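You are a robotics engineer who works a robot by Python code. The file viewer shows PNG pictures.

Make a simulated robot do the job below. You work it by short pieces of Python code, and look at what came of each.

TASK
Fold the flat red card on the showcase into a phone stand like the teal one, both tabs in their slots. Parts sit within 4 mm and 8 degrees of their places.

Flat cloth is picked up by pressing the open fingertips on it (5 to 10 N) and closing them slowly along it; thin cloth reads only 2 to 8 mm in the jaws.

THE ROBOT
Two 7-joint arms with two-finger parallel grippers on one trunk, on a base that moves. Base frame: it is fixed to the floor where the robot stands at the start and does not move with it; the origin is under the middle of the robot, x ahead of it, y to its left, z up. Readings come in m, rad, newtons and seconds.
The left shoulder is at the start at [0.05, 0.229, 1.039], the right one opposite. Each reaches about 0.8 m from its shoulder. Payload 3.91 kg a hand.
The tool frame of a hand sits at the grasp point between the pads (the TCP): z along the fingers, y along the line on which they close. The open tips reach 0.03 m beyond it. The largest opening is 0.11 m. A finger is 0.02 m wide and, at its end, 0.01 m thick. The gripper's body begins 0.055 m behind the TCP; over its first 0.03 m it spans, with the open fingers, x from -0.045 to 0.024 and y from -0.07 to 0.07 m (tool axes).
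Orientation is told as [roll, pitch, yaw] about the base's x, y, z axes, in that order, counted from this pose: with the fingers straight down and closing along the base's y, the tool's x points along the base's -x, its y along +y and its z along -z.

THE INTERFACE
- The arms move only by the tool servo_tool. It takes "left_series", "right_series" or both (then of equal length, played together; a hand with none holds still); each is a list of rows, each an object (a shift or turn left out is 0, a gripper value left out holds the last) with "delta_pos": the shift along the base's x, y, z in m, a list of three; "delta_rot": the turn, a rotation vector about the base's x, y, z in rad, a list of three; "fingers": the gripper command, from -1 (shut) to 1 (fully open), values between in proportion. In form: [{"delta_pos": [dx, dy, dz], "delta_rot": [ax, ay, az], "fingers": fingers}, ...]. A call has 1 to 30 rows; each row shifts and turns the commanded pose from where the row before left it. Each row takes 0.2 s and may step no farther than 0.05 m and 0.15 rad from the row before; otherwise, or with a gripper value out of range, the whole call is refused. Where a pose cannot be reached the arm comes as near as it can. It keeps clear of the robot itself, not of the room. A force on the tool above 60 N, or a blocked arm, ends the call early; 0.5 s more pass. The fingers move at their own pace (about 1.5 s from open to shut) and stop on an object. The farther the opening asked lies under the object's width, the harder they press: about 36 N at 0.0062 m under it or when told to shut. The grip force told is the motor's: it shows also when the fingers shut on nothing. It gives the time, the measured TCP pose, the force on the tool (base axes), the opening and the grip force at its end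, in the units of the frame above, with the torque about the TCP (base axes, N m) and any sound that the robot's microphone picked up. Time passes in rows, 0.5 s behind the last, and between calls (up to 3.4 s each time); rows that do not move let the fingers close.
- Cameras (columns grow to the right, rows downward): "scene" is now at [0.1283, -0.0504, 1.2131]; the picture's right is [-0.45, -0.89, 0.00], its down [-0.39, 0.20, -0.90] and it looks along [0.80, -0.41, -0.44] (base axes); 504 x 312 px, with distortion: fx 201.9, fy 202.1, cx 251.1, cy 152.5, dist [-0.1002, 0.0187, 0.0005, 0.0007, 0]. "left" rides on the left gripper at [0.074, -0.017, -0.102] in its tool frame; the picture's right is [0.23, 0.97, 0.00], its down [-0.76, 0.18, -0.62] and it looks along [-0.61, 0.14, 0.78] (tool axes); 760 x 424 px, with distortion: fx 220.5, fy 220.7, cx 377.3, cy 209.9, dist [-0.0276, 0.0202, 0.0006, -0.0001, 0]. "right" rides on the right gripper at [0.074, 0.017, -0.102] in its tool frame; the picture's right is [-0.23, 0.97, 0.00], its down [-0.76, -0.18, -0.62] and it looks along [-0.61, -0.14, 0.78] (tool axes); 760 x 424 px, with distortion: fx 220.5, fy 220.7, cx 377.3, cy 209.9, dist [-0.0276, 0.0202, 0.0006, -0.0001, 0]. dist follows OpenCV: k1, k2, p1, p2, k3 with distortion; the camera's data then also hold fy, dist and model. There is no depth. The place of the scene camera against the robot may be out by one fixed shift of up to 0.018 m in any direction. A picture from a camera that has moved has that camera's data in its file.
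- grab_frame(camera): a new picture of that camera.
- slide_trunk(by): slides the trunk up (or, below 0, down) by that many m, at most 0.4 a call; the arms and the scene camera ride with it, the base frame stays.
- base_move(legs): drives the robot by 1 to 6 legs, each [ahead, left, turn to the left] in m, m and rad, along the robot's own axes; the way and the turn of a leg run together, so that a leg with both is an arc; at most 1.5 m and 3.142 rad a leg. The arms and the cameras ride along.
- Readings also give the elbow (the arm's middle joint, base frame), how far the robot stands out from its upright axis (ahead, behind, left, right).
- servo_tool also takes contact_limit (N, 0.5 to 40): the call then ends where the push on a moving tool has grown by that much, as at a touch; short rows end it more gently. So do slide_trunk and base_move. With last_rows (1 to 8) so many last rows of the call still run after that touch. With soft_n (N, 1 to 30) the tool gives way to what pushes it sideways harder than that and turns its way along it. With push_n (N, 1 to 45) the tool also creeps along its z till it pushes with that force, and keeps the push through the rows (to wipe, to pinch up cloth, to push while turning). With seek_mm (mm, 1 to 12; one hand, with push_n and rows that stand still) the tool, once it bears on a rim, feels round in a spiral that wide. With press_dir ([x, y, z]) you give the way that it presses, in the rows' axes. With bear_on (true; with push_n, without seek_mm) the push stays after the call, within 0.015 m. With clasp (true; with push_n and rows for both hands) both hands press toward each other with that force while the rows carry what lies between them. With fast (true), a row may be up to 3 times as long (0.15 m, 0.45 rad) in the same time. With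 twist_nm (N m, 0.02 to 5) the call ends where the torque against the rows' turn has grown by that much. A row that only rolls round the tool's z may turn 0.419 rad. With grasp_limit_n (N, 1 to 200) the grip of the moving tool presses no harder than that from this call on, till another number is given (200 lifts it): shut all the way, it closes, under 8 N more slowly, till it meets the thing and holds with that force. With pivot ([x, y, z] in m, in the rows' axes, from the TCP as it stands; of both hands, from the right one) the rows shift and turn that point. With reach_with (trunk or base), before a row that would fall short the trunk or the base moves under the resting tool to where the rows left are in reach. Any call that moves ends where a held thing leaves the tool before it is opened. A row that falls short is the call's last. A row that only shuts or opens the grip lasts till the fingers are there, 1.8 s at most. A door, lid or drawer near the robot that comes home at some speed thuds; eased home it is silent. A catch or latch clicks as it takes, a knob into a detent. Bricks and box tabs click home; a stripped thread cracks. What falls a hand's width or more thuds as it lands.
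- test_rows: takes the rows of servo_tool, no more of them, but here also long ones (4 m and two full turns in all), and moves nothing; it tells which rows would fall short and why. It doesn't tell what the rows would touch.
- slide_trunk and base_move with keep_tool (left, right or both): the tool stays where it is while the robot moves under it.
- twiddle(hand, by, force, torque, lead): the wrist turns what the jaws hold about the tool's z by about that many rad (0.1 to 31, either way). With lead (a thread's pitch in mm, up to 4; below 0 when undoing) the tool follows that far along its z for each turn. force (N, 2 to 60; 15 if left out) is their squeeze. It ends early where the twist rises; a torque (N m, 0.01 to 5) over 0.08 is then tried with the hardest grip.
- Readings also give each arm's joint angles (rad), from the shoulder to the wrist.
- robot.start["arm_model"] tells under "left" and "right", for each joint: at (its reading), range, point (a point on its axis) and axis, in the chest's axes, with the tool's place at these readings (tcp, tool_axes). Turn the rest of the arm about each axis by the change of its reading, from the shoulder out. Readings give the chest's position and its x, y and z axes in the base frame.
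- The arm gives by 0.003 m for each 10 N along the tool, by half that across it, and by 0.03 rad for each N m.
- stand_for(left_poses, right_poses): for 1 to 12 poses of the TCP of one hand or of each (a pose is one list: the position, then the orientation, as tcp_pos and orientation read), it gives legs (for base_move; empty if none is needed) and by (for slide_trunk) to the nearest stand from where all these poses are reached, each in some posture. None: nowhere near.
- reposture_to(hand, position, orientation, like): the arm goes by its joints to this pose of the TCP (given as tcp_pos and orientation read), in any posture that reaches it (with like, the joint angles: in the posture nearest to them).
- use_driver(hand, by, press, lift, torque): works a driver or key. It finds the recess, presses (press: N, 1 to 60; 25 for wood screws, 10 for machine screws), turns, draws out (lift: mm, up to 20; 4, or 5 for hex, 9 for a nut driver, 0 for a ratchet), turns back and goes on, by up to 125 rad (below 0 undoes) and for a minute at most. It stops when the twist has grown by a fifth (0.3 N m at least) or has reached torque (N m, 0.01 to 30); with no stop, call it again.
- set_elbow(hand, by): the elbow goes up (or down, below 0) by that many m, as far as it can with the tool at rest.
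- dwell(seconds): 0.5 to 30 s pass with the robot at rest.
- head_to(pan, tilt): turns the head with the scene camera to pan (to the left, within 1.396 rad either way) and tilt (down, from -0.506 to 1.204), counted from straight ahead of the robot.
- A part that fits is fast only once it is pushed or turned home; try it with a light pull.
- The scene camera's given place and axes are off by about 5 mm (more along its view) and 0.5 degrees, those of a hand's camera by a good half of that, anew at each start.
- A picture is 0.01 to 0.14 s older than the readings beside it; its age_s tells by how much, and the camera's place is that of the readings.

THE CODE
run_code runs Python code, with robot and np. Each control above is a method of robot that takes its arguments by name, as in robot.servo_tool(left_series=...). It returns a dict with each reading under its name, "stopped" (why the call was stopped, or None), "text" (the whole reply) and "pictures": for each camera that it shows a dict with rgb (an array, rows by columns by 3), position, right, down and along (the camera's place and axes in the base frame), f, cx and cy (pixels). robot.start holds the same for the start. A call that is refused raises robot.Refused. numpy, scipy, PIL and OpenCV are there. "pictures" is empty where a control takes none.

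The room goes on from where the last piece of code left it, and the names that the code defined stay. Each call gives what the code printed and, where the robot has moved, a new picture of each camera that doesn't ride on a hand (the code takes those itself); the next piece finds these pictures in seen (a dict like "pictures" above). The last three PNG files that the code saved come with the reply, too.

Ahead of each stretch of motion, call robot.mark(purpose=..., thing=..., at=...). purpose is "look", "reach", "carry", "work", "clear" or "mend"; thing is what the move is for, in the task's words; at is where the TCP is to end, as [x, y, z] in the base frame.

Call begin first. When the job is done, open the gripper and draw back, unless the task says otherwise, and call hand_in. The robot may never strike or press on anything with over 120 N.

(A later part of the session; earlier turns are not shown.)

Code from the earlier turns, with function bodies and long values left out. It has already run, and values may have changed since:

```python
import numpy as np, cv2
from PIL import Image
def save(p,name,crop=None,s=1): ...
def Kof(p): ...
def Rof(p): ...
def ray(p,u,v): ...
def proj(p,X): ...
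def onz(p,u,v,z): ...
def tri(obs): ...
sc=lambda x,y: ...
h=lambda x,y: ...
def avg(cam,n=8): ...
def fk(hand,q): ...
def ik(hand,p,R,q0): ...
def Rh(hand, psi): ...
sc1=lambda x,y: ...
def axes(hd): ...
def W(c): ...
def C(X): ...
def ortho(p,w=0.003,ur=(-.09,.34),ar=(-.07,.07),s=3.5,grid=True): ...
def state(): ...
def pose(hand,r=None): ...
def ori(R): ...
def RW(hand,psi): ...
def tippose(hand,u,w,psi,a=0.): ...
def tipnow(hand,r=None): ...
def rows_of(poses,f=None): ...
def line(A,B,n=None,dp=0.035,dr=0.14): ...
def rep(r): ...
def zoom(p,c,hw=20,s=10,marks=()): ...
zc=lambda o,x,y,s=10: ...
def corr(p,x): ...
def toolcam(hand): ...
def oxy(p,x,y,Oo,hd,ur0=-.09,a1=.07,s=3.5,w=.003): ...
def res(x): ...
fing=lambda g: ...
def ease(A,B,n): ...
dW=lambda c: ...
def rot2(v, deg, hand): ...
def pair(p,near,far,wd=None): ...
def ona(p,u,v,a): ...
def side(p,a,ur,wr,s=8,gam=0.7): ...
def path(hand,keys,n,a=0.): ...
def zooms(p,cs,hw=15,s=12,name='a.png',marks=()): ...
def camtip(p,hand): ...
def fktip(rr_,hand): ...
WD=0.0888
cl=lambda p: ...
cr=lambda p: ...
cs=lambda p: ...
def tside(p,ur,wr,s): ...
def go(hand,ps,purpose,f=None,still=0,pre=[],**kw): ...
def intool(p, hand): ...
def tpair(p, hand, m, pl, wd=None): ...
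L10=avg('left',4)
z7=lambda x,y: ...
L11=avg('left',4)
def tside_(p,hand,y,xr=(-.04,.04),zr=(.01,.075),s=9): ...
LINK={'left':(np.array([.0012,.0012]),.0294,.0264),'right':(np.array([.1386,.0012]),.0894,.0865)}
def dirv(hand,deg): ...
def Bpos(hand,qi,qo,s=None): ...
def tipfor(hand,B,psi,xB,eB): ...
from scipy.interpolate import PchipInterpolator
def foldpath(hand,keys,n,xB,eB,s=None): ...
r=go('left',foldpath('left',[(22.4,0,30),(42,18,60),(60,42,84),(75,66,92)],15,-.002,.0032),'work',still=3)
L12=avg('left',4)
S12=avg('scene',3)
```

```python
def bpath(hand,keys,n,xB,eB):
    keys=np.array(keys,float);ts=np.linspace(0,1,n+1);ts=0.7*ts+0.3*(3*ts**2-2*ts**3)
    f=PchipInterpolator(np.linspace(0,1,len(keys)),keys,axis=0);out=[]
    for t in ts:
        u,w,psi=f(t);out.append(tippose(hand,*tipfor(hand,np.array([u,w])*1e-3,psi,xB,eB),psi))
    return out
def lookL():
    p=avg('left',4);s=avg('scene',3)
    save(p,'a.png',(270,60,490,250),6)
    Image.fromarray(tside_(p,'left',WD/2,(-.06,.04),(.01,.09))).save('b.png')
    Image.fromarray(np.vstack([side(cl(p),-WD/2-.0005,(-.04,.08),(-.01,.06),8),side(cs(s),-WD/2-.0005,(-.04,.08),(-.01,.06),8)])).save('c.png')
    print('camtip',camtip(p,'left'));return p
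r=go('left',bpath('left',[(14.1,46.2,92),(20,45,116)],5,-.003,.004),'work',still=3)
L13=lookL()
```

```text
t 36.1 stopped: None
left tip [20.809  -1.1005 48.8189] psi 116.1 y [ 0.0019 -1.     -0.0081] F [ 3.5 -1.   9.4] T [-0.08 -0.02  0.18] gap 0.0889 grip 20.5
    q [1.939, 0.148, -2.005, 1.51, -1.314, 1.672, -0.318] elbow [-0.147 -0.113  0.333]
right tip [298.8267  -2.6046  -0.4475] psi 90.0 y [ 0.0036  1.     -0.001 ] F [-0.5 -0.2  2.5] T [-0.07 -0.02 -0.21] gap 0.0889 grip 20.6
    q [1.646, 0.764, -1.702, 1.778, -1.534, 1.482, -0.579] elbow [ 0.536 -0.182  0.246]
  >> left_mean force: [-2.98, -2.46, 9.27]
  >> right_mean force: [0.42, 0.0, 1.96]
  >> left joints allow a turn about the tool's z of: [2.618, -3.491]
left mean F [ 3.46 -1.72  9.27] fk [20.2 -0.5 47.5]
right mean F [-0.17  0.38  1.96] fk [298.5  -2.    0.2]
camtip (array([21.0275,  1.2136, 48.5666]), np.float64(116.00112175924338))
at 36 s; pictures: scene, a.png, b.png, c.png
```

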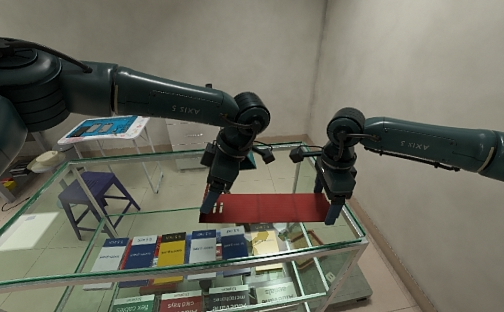

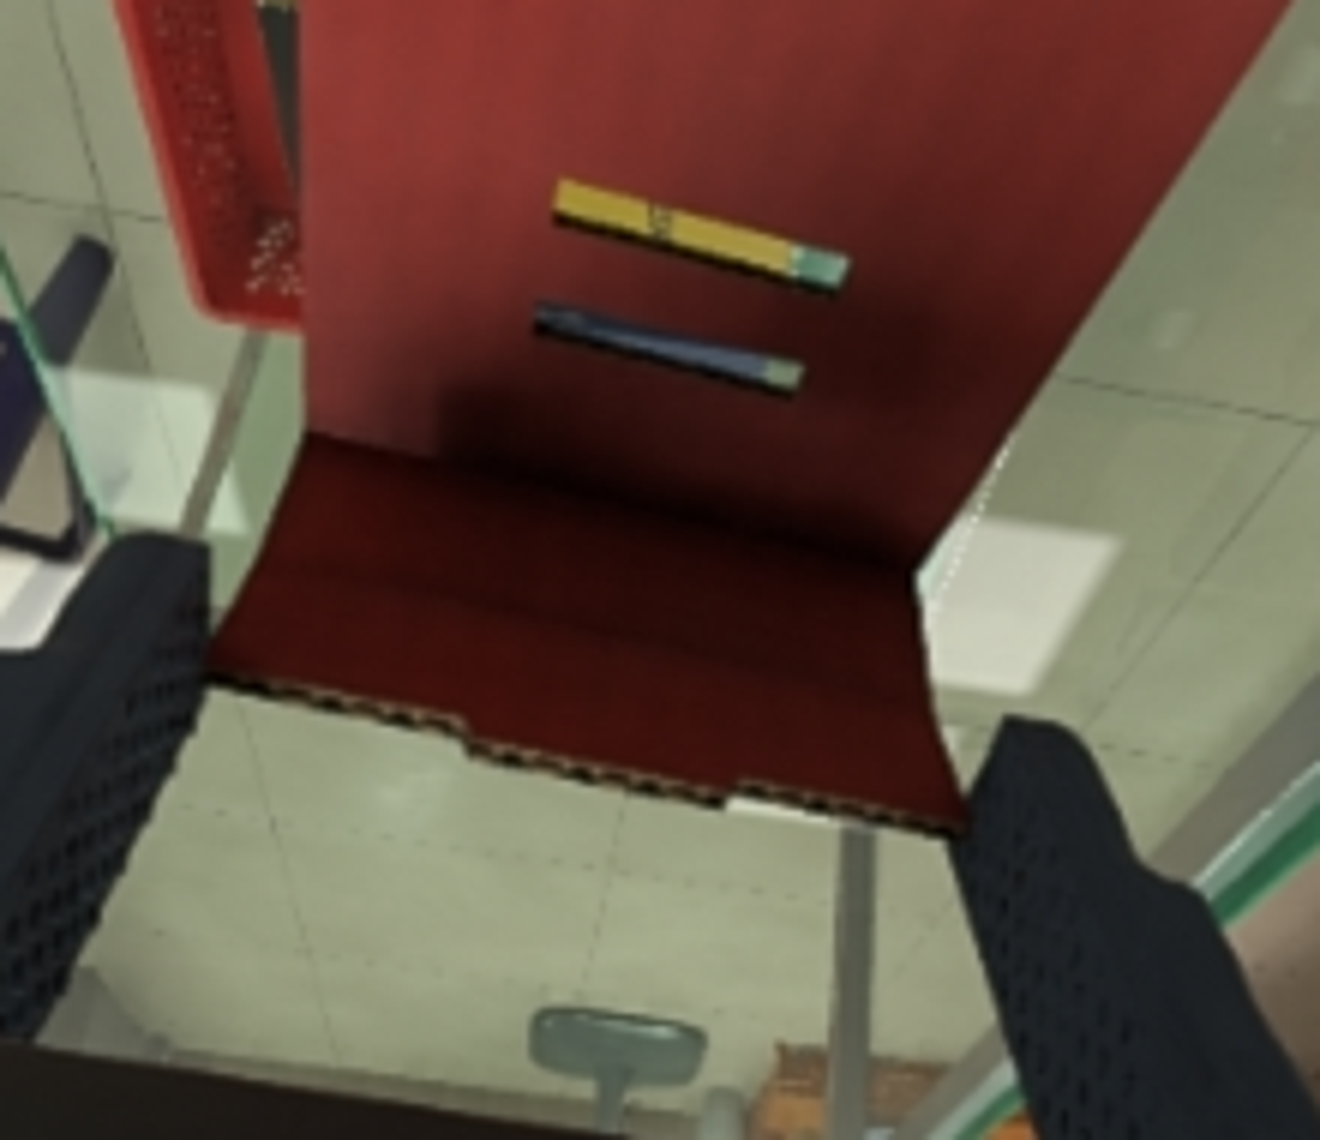

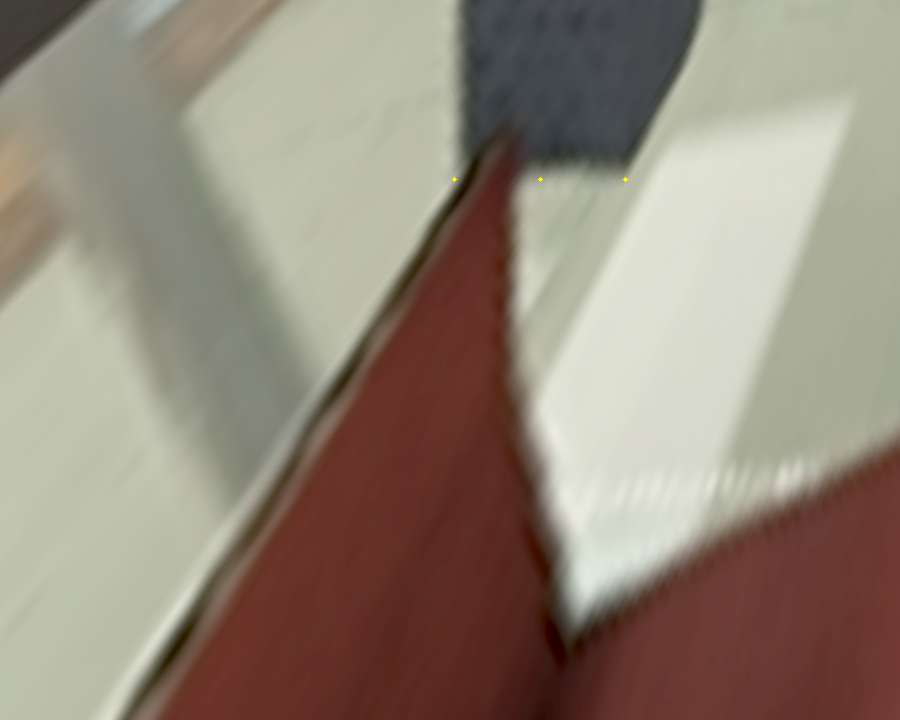

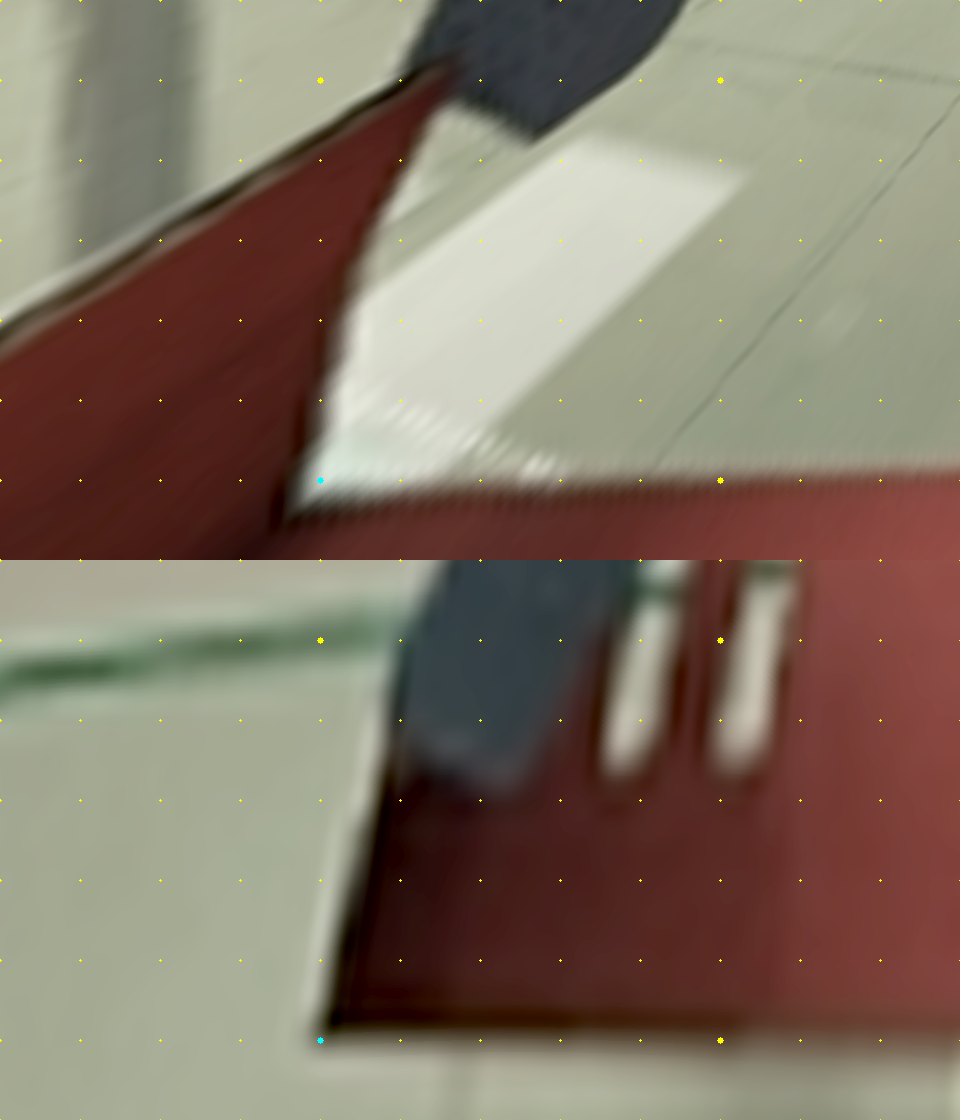

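```python
r=go('left',bpath('left',[(20,45,116),(26,38,118),(29,29,114)],7,-.003,.004),'work',still=3)
L14=lookL()
```

```text
t 38.2 stopped: None
left tip [31.918   0.6171 36.6259] psi 113.9 y [-0.0018 -0.9999 -0.0128] F [ 8.9 -1.8 15.7] T [-0.13  0.11  0.  ] gap 0.0889 grip 20.2
    q [1.913, 0.134, -1.997, 1.497, -1.325, 1.637, -0.302] elbow [-0.144 -0.11   0.325]
right tip [296.9809  -2.456    0.9528] psi 89.7 y [0.0056 1.     0.    ] F [-4.1  1.   1.7] T [-0.07  0.06 -0.25] gap 0.0889 grip 20.8
    q [1.644, 0.764, -1.7, 1.778, -1.532, 1.48, -0.578] elbow [ 0.536 -0.182  0.246]
  >> left_mean force: [-4.89, -6.93, 16.71]
  >> right_mean force: [2.46, 3.06, 1.91]
  >> left joints allow a turn about the tool's z of: [2.618, -3.491]
left mean F [ 8.32 -1.63 16.71] fk [33.1  0.2 36.3]
right mean F [-3.8   1.    1.91] fk [297.8  -2.5   0.1]
camtip (array([34.5802, -0.087 , 36.1807]), np.float64(114.01676335456399))
at 38 s; pictures: scene, a.png, b.png, c.png
```

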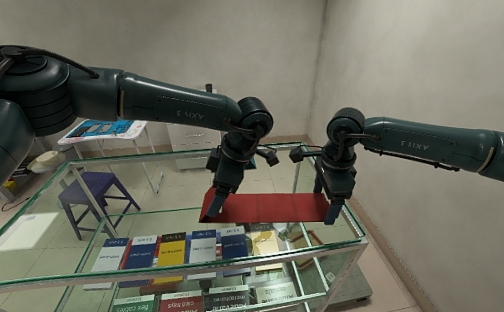

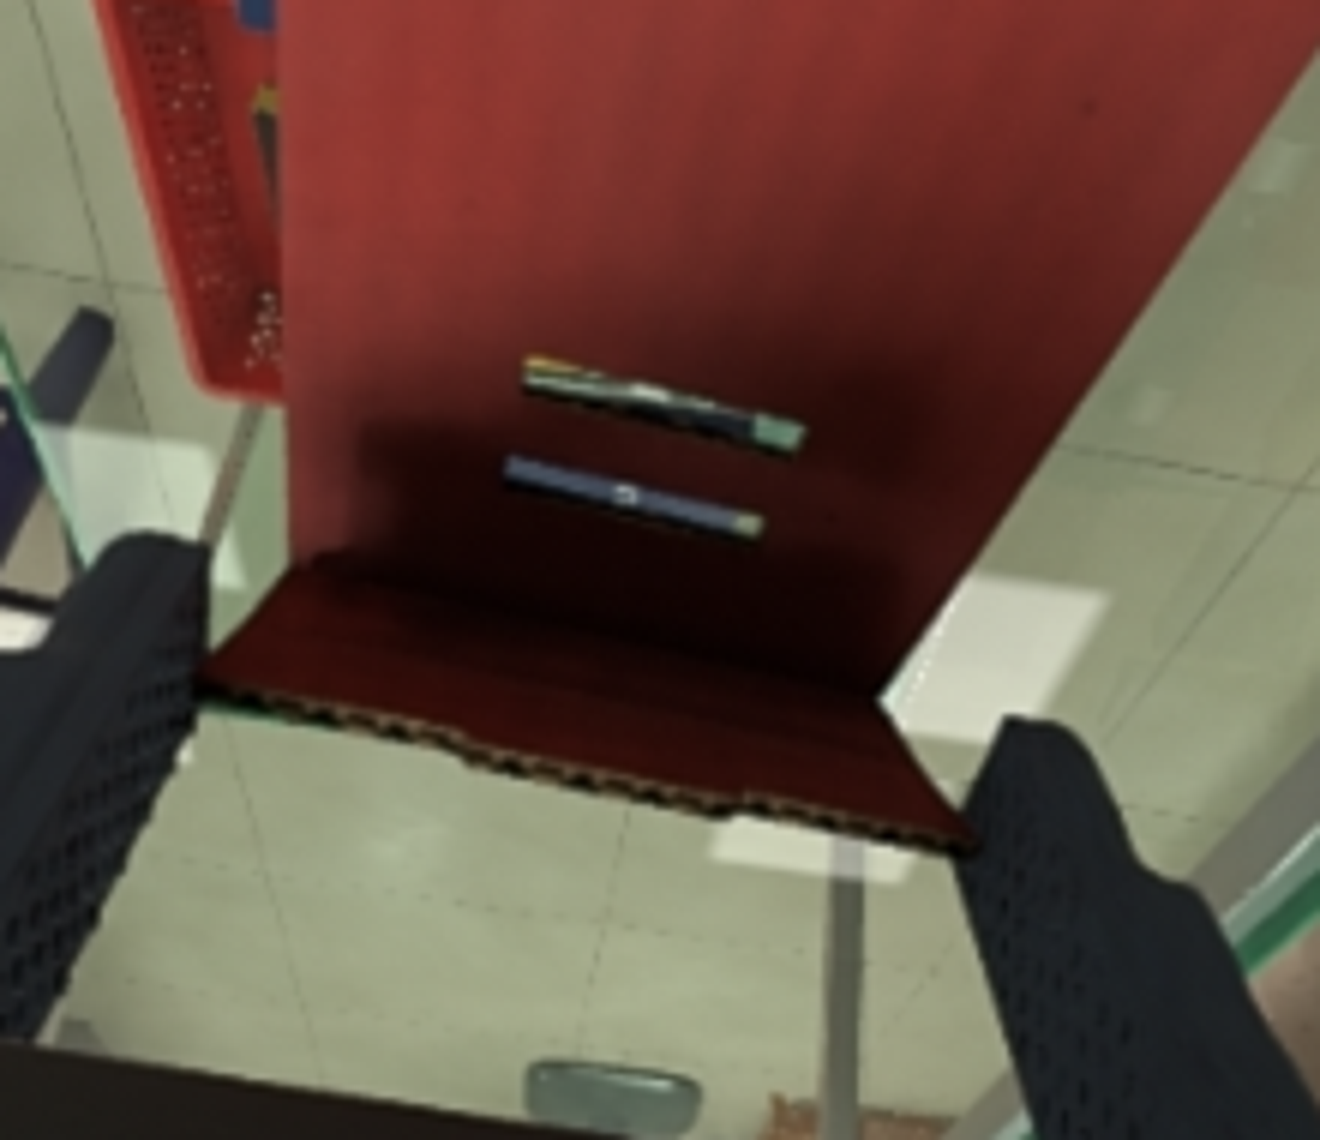

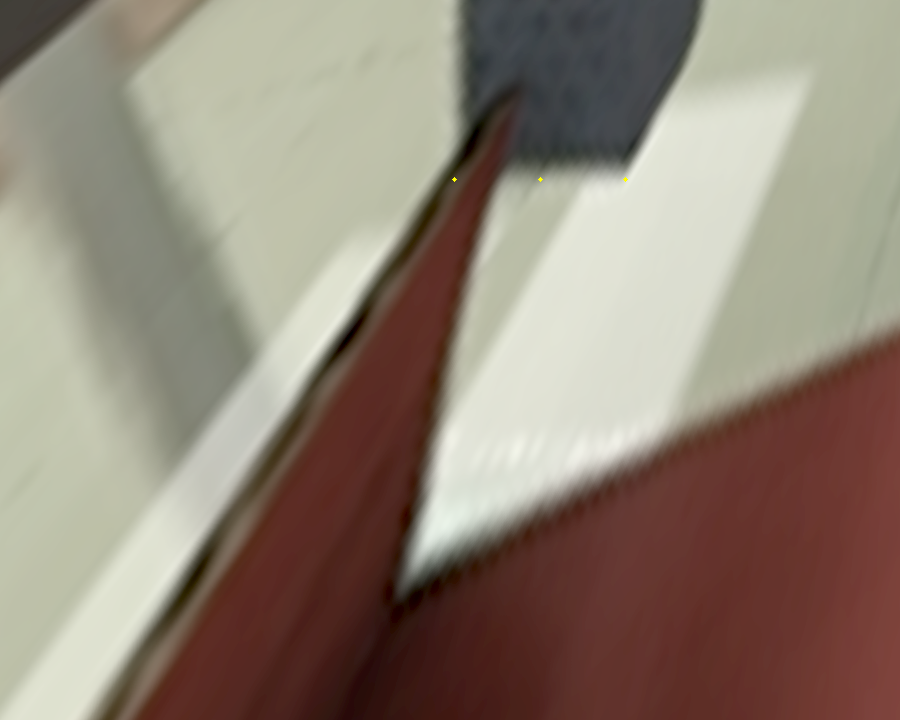

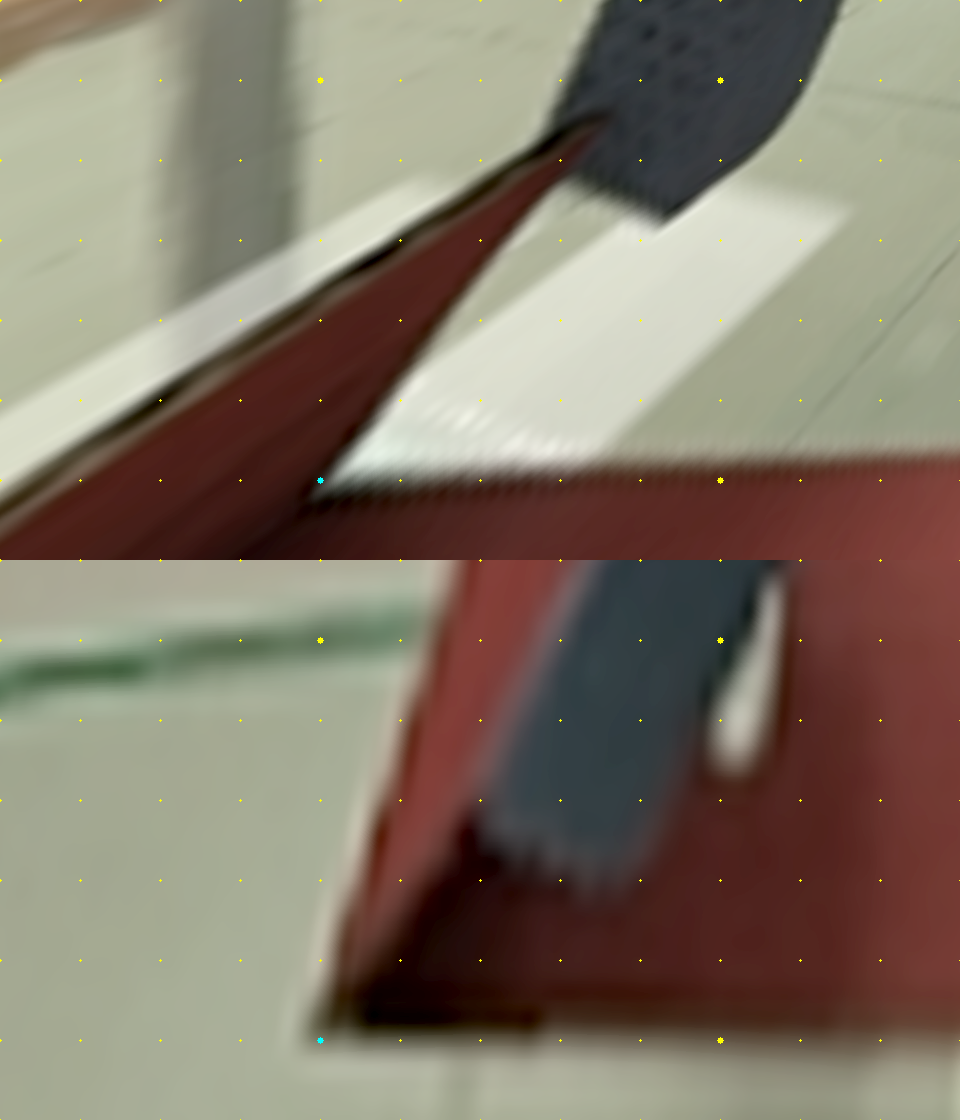

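```python
mm=lambda keys:[(u*1e-3,w*1e-3,p) for u,w,p in keys]
r=go('left',path('left',mm([(30.1,24.1,114),(28.5,32.5,116),(19.3,36.5,120),(4.5,33.3,125)]),9),'work',f=-1,still=3,grasp_limit_n=34)
L15=lookL()
```

```text
t 40.7 stopped: None
left tip [ 4.3446 -0.8476 37.4457] psi 124.6 y [-0.0011 -0.9999 -0.0115] F [ 4.2 -0.6 -0.4] T [ 0.19 -0.25 -0.04] gap 0.0884 grip 35.3
    q [1.92, 0.086, -2.07, 1.48, -1.347, 1.742, -0.305] elbow [-0.13  -0.108  0.327]
right tip [297.591   -2.5149   0.6532] psi 89.6 y [ 0.0036  1.     -0.001 ] F [-2.7  0.7  2.2] T [-0.09  0.06 -0.21] gap 0.0889 grip 20.4
    q [1.646, 0.764, -1.7, 1.778, -1.529, 1.482, -0.581] elbow [ 0.536 -0.182  0.246]
  >> left_mean force: [-2.5, -3.04, -0.17]
  >> right_mean force: [2.1, 2.93, 2.23]
  >> left joints allow a turn about the tool's z of: [2.618, -3.491]
left mean F [ 3.8  -1.04 -0.17] fk [ 4.4  0.1 37. ]
right mean F [-3.53  0.72  2.23] fk [298.   -2.2   0.8]
camtip (array([ 4.5279,  0.4908, 37.2904]), np.float64(124.57425098828567))
at 41 s; pictures: scene, a.png, b.png, c.png
```

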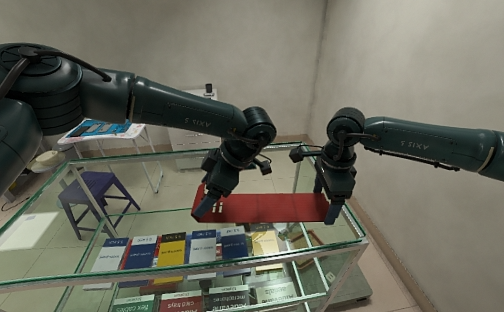

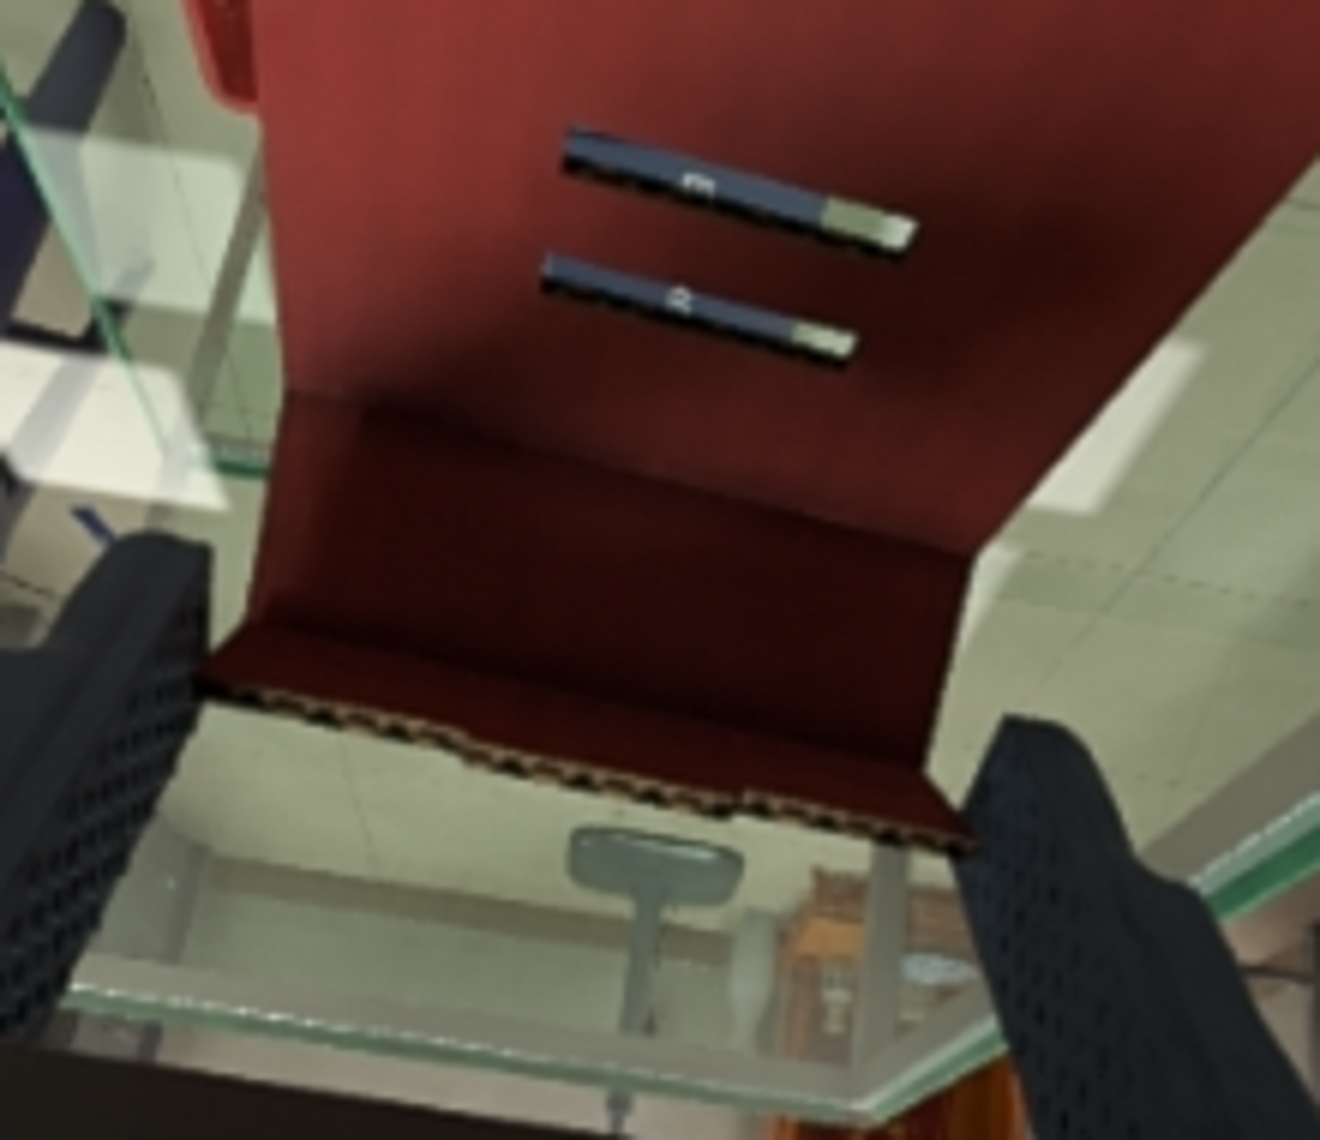

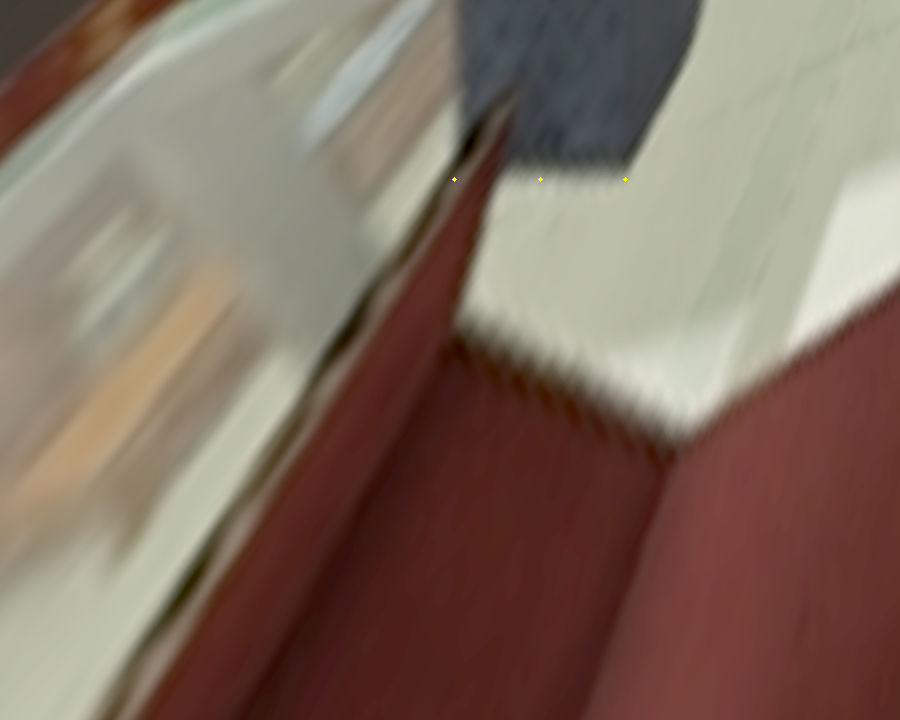

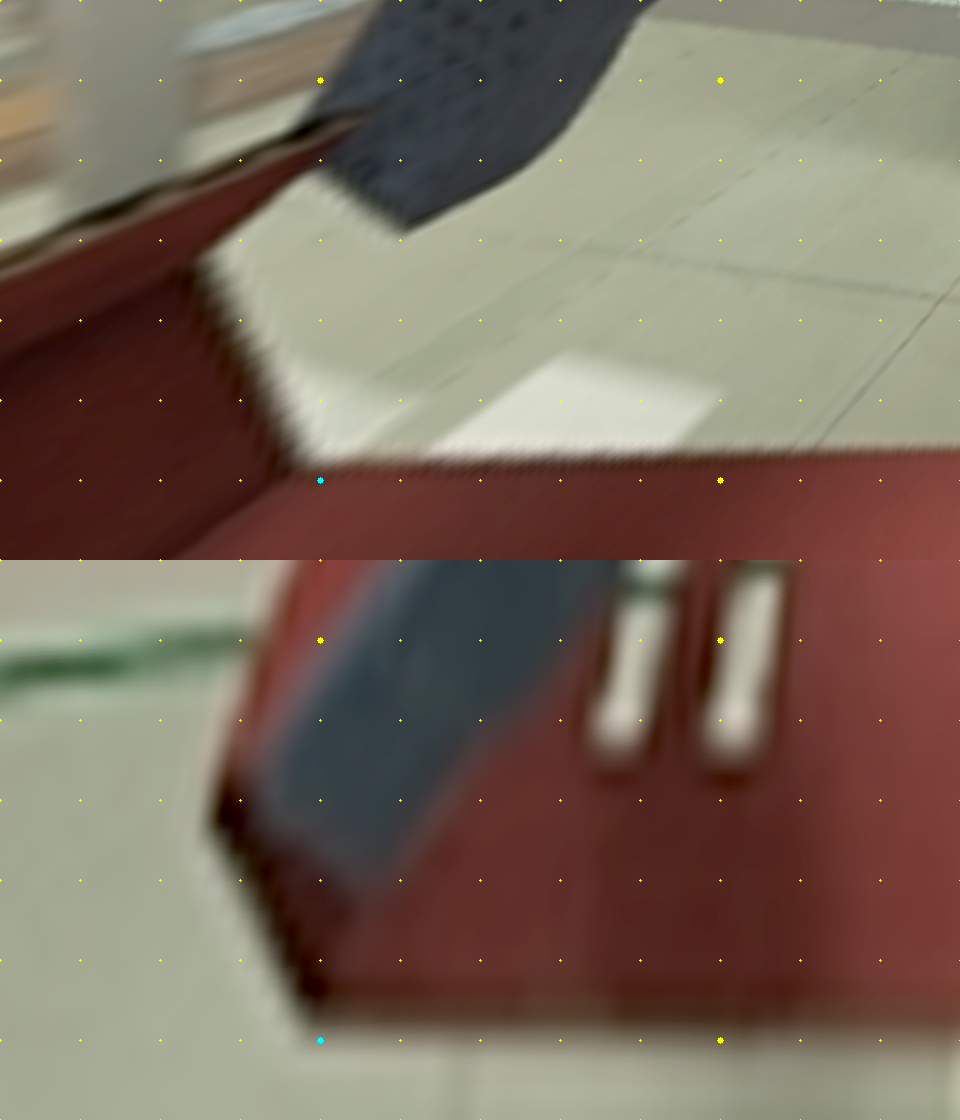

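```python
r=go('left',bpath('left',[(7.1,42.8,125),(15,33,114),(19,24,98)],8,-.0033,.0093),'work',f=-1,still=3,grasp_limit_n=22)
L16=lookL()
```

```text
t 43.0 stopped: None
left tip [17.5816  0.5211 22.1892] psi 98.5 y [ 0.0013 -0.9999 -0.0168] F [-1.5 -0.9  8.7] T [ 0.01  0.2  -0.07] gap 0.0887 grip 19.2
    q [1.892, 0.368, -1.955, 1.665, -1.353, 1.426, -0.333] elbow [-0.214 -0.121  0.317]
right tip [299.0408  -2.4218  -0.0475] psi 89.9 y [0.0046 1.     0.001 ] F [-1.4  0.4  1.5] T [-0.05 -0.02 -0.16] gap 0.0889 grip 21.0
    q [1.644, 0.764, -1.702, 1.778, -1.534, 1.48, -0.579] elbow [ 0.539 -0.183  0.243]
  >> left_mean force: [-0.66, 1.09, 9.0]
  >> right_mean force: [1.14, 0.62, 1.96]
  >> left joints allow a turn about the tool's z of: [2.618, -3.665]
left mean F [-0.73 -1.05  9.  ] fk [18.7  0.3 23.4]
right mean F [-1.03  0.79  1.96] fk [298.4  -2.2   1. ]
camtip (array([18.0855,  0.9336, 21.8705]), np.float64(98.47446274028316))
at 43 s; pictures: scene, a.png, b.png, c.png
```

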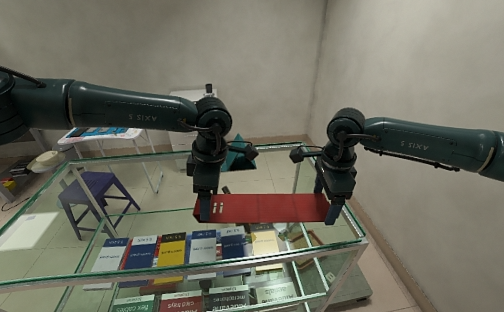

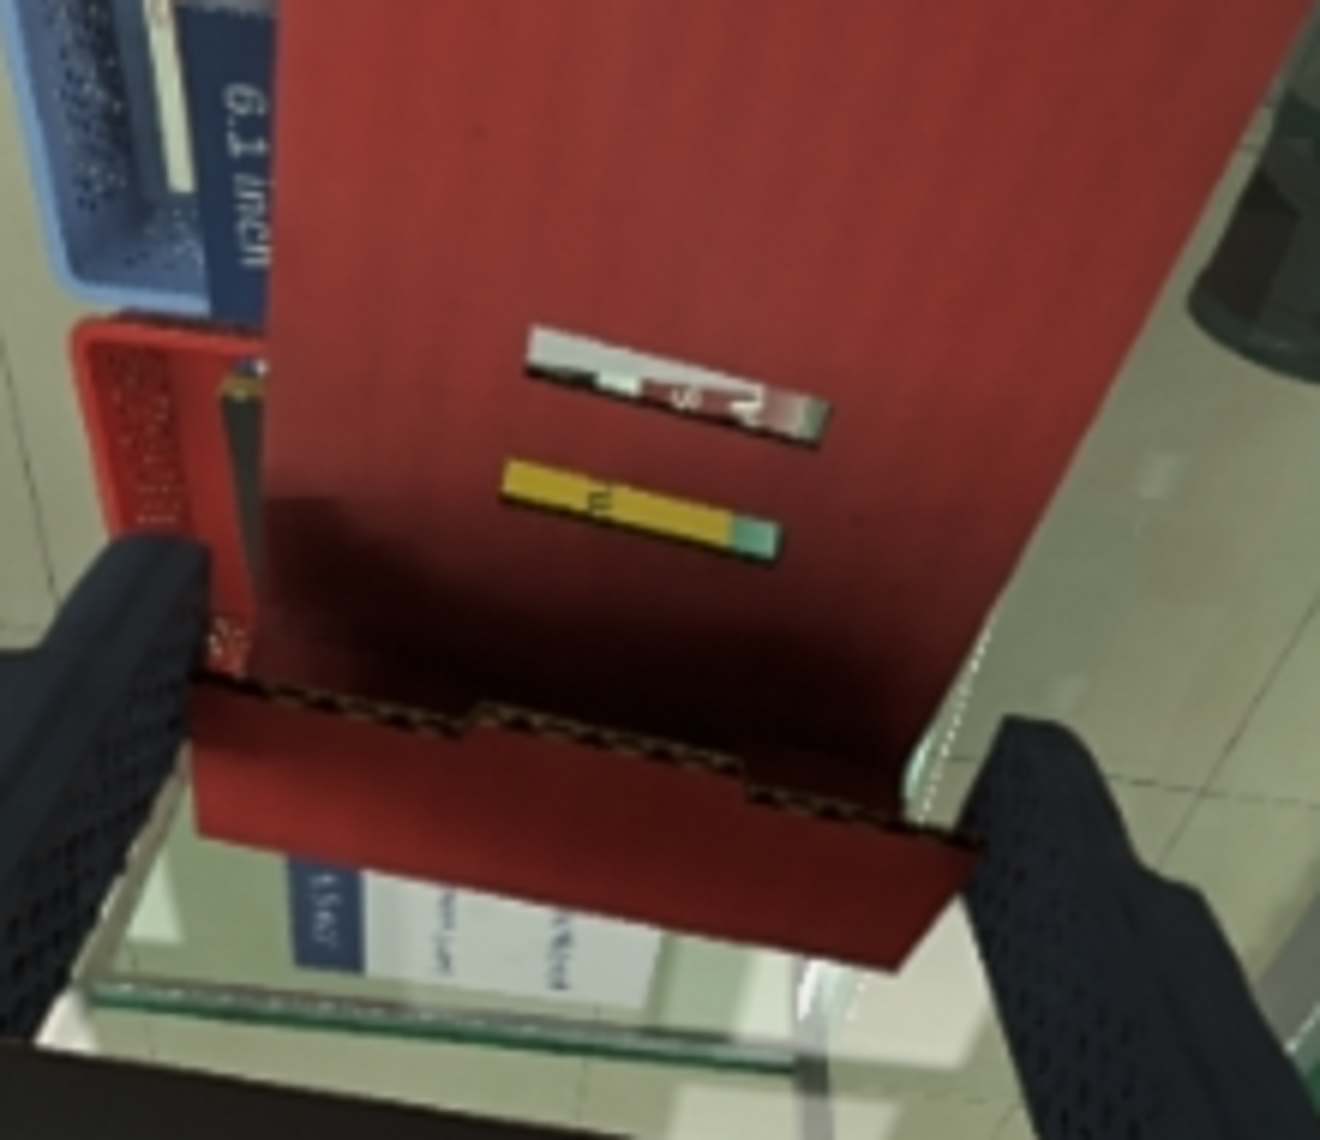

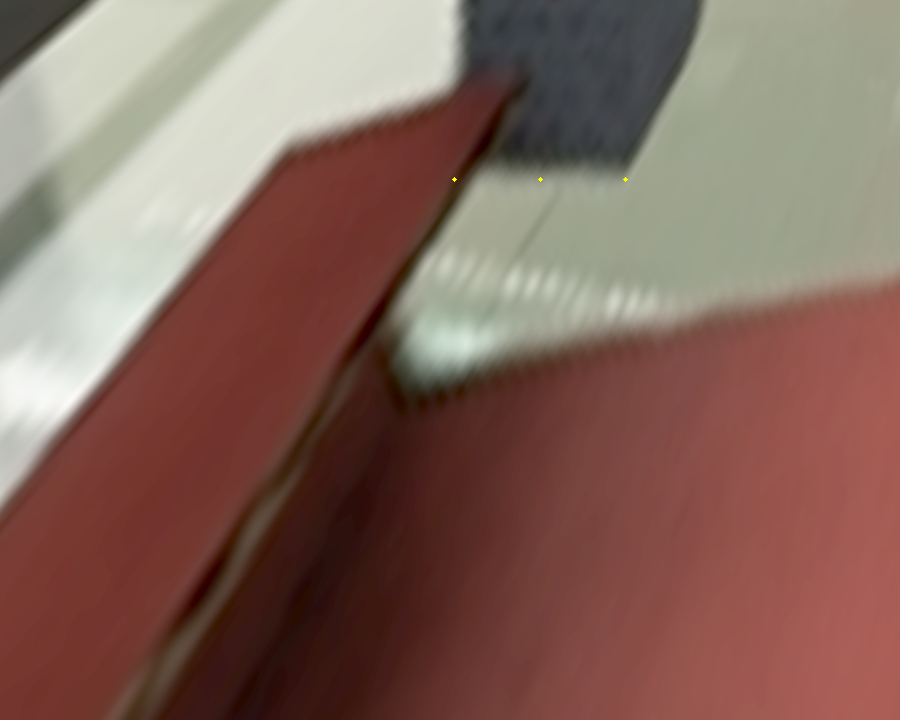

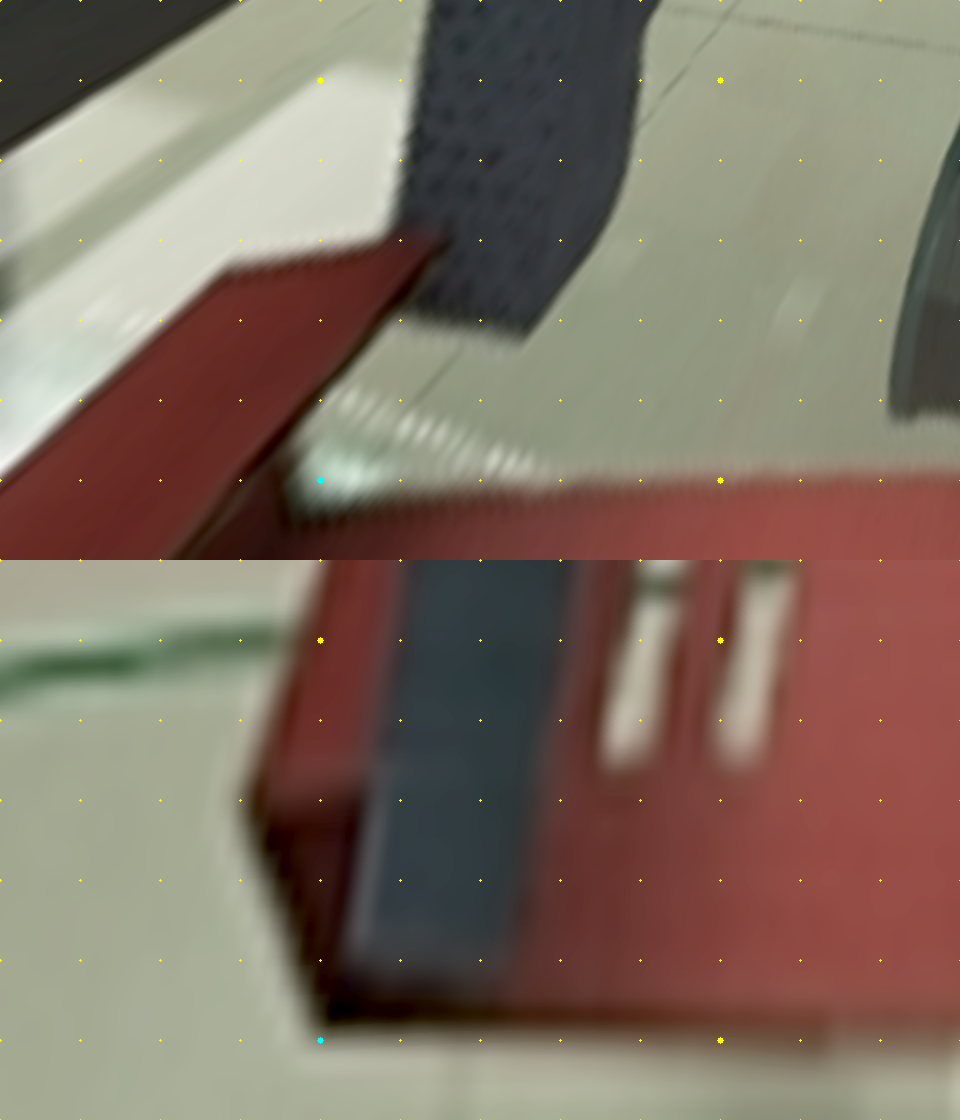

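```python
r=go('left',bpath('left',[(19,24,98),(15.5,15,99),(10,8,98)],6,-.0033,.0093),'work',still=3)
L17=lookL()
```

```text
t 44.9 stopped: None
left tip [ 8.7385 -0.1073  5.4882] psi 98.5 y [ 0.0036 -0.9999 -0.0148] F [-2.6 -1.6  9.2] T [ 0.    0.17 -0.13] gap 0.0887 grip 19.5
    q [1.868, 0.391, -1.976, 1.681, -1.384, 1.401, -0.335] elbow [-0.222 -0.121  0.307]
right tip [299.2833  -2.3404  -0.0475] psi 90.0 y [0.0046 1.     0.001 ] F [0.4 1.6 1.8] T [-0.05  0.02 -0.19] gap 0.0889 grip 20.3
    q [1.644, 0.764, -1.702, 1.778, -1.534, 1.48, -0.579] elbow [ 0.539 -0.183  0.243]
  >> left_mean force: [-0.19, 2.25, 9.39]
  >> right_mean force: [0.65, -0.54, 2.0]
  >> left joints allow a turn about the tool's z of: [2.618, -3.491]
left mean F [-1.98 -1.09  9.39] fk [8.7 0.5 7.3]
right mean F [0.23 0.81 2.  ] fk [298.4  -2.2   1. ]
camtip (array([8.5795, 0.7386, 6.2166]), np.float64(98.6830137731718))
at 45 s; pictures: scene, a.png, b.png, c.png
```

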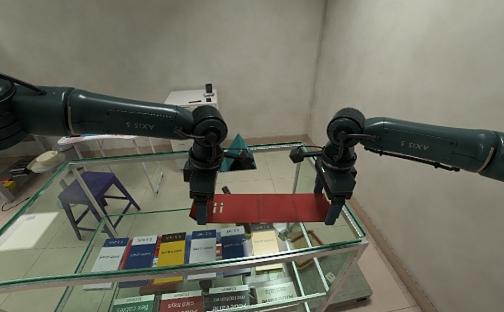

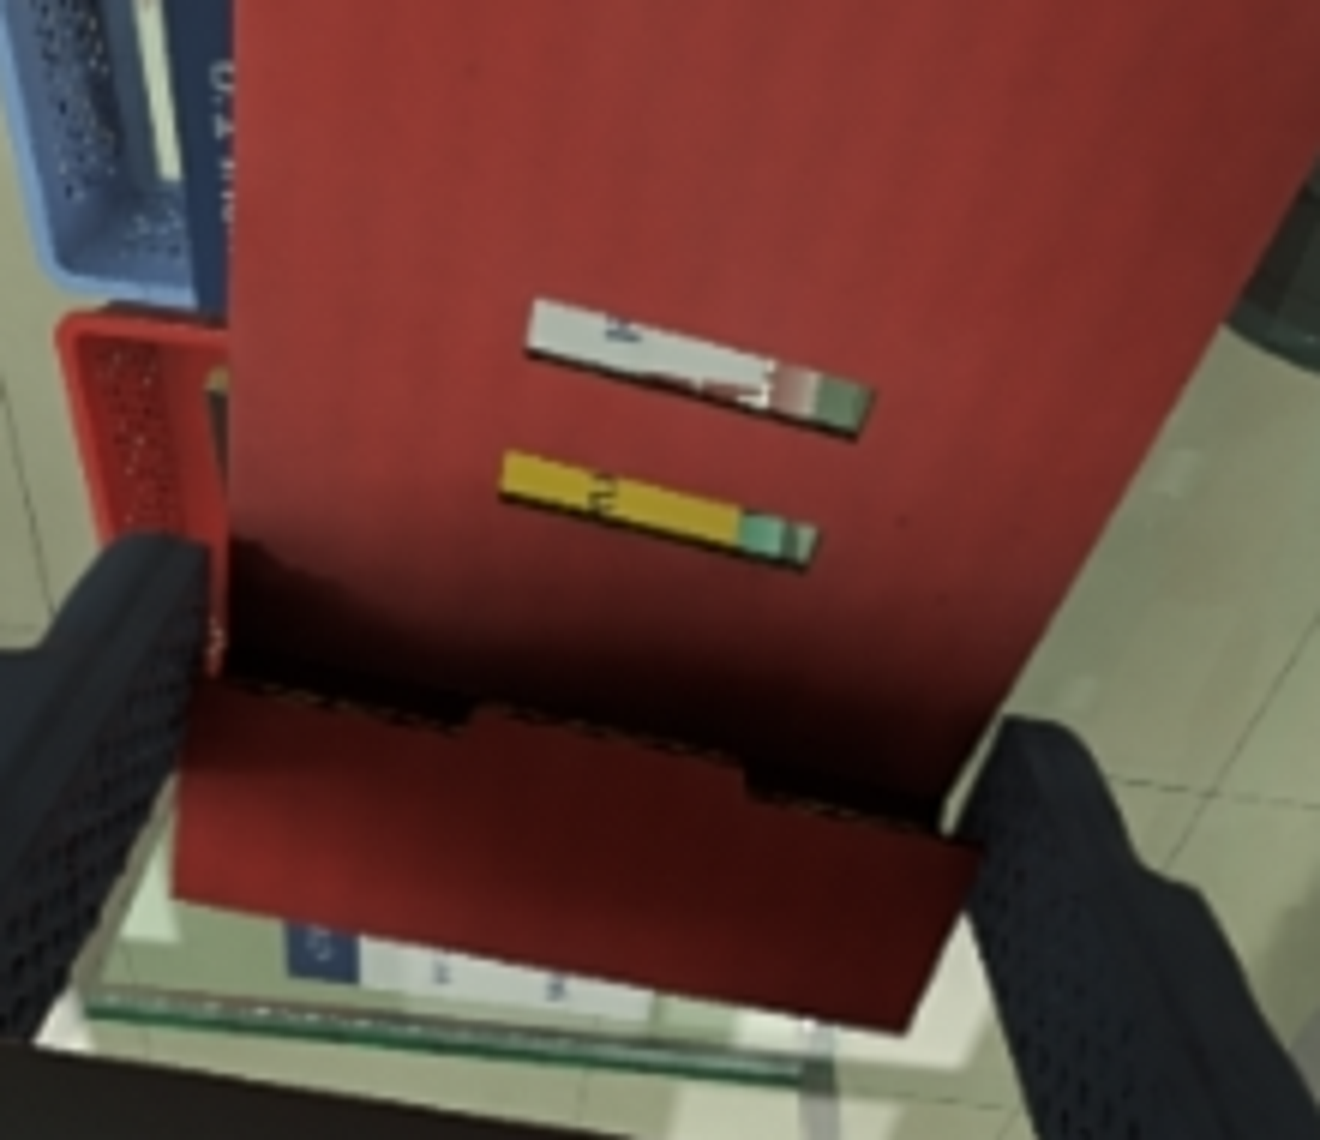

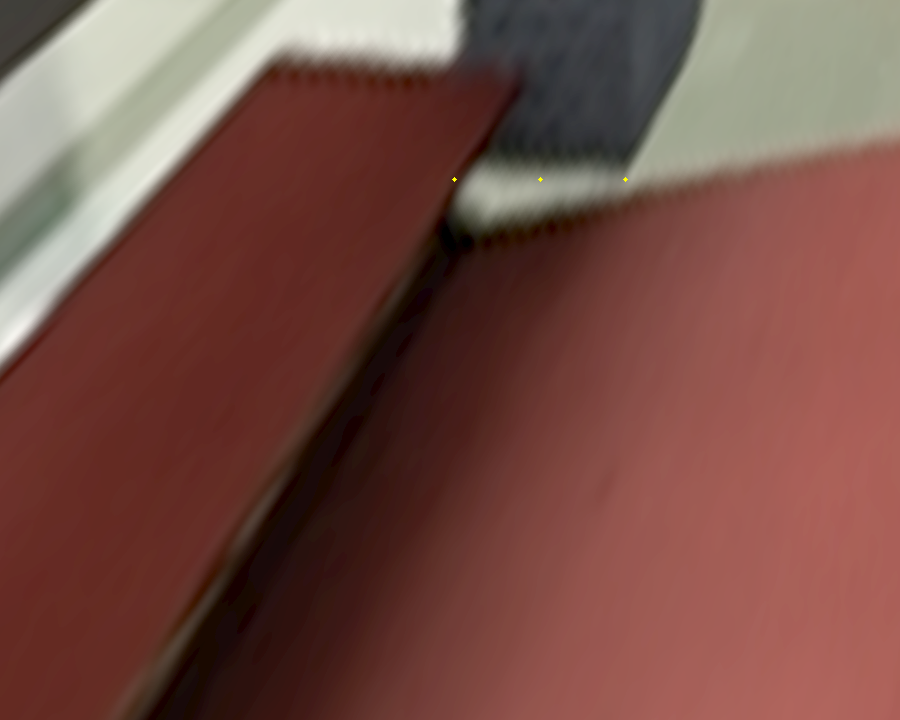

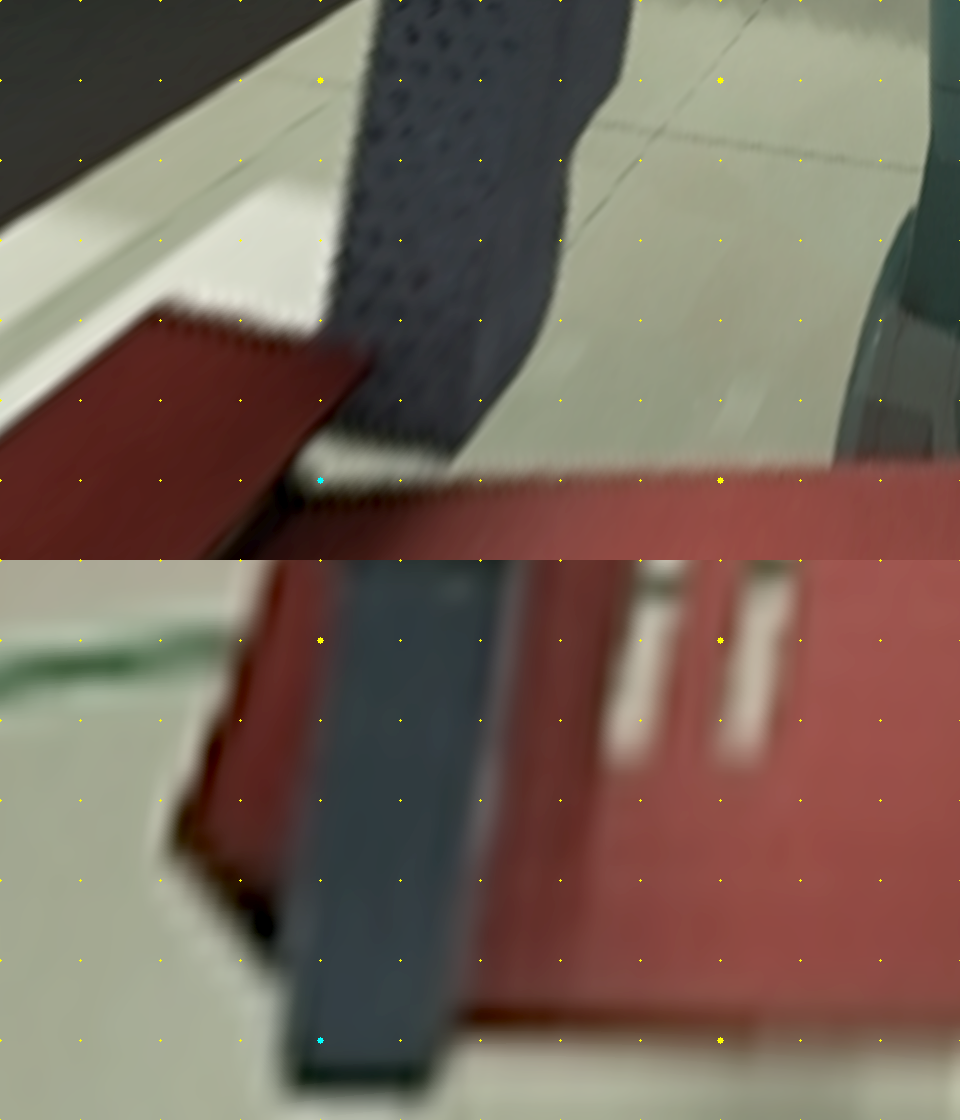

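```python
t=tipfor('left',np.array([.010,.008]),98,-.0033,.0093)*1e3
ps=path('left',mm([(t[0],t[1],98),(7,22,80),(-3,33,55),(-8,37,28)]),12)
r=go('left',ps,'reach',f=[-1,-1]+[fing(.101)]*10,still=2)
L18=avg('left',4);S18=avg('scene',4)
save(L18,'a.png',(270,60,490,250),6)
Image.fromarray(np.vstack([side(cl(L18),-WD/2,(-.06,.06),(-.01,.06),8),side(cs(S18),-WD/2,(-.06,.06),(-.01,.06),8)])).save('c.png')
print(camtip(L18,'left'))
```

```text
t 47.8 stopped: None
left tip [-10.4448  -1.3437  40.5656] psi 28.0 y [ 0.0006 -1.     -0.0009] F [0.  0.  0.2] T [ 0.02  0.01 -0.02] gap 0.101 grip 0.1
    q [1.318, 1.068, -1.522, 1.756, -0.67, 0.871, -1.34] elbow [-0.382 -0.238  0.192]
right tip [299.2206  -2.0663  -0.0475] psi 90.1 y [-0.0034  1.      0.001 ] F [-1.1 -0.8  2.4] T [-0.   -0.02 -0.01] gap 0.0889 grip 20.7
    q [1.646, 0.764, -1.702, 1.78, -1.534, 1.482, -0.585] elbow [ 0.539 -0.183  0.243]
  >> left_mean force: [-0.04, -0.41, -0.12]
  >> right_mean force: [-0.08, 0.31, 2.51]
  >> left joints allow a turn about the tool's z of: [1.745, -4.887]
left mean F [ 0.39  0.13 -0.12] fk [-10.   -1.7  40.9]
right mean F [-0.25 -0.2   2.51] fk [298.4  -2.    1.4]
(array([-11.5466,  -0.6603,  39.2064]), np.float64(27.975723856363583))
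at 48 s; pictures: scene, a.png, c.png
```

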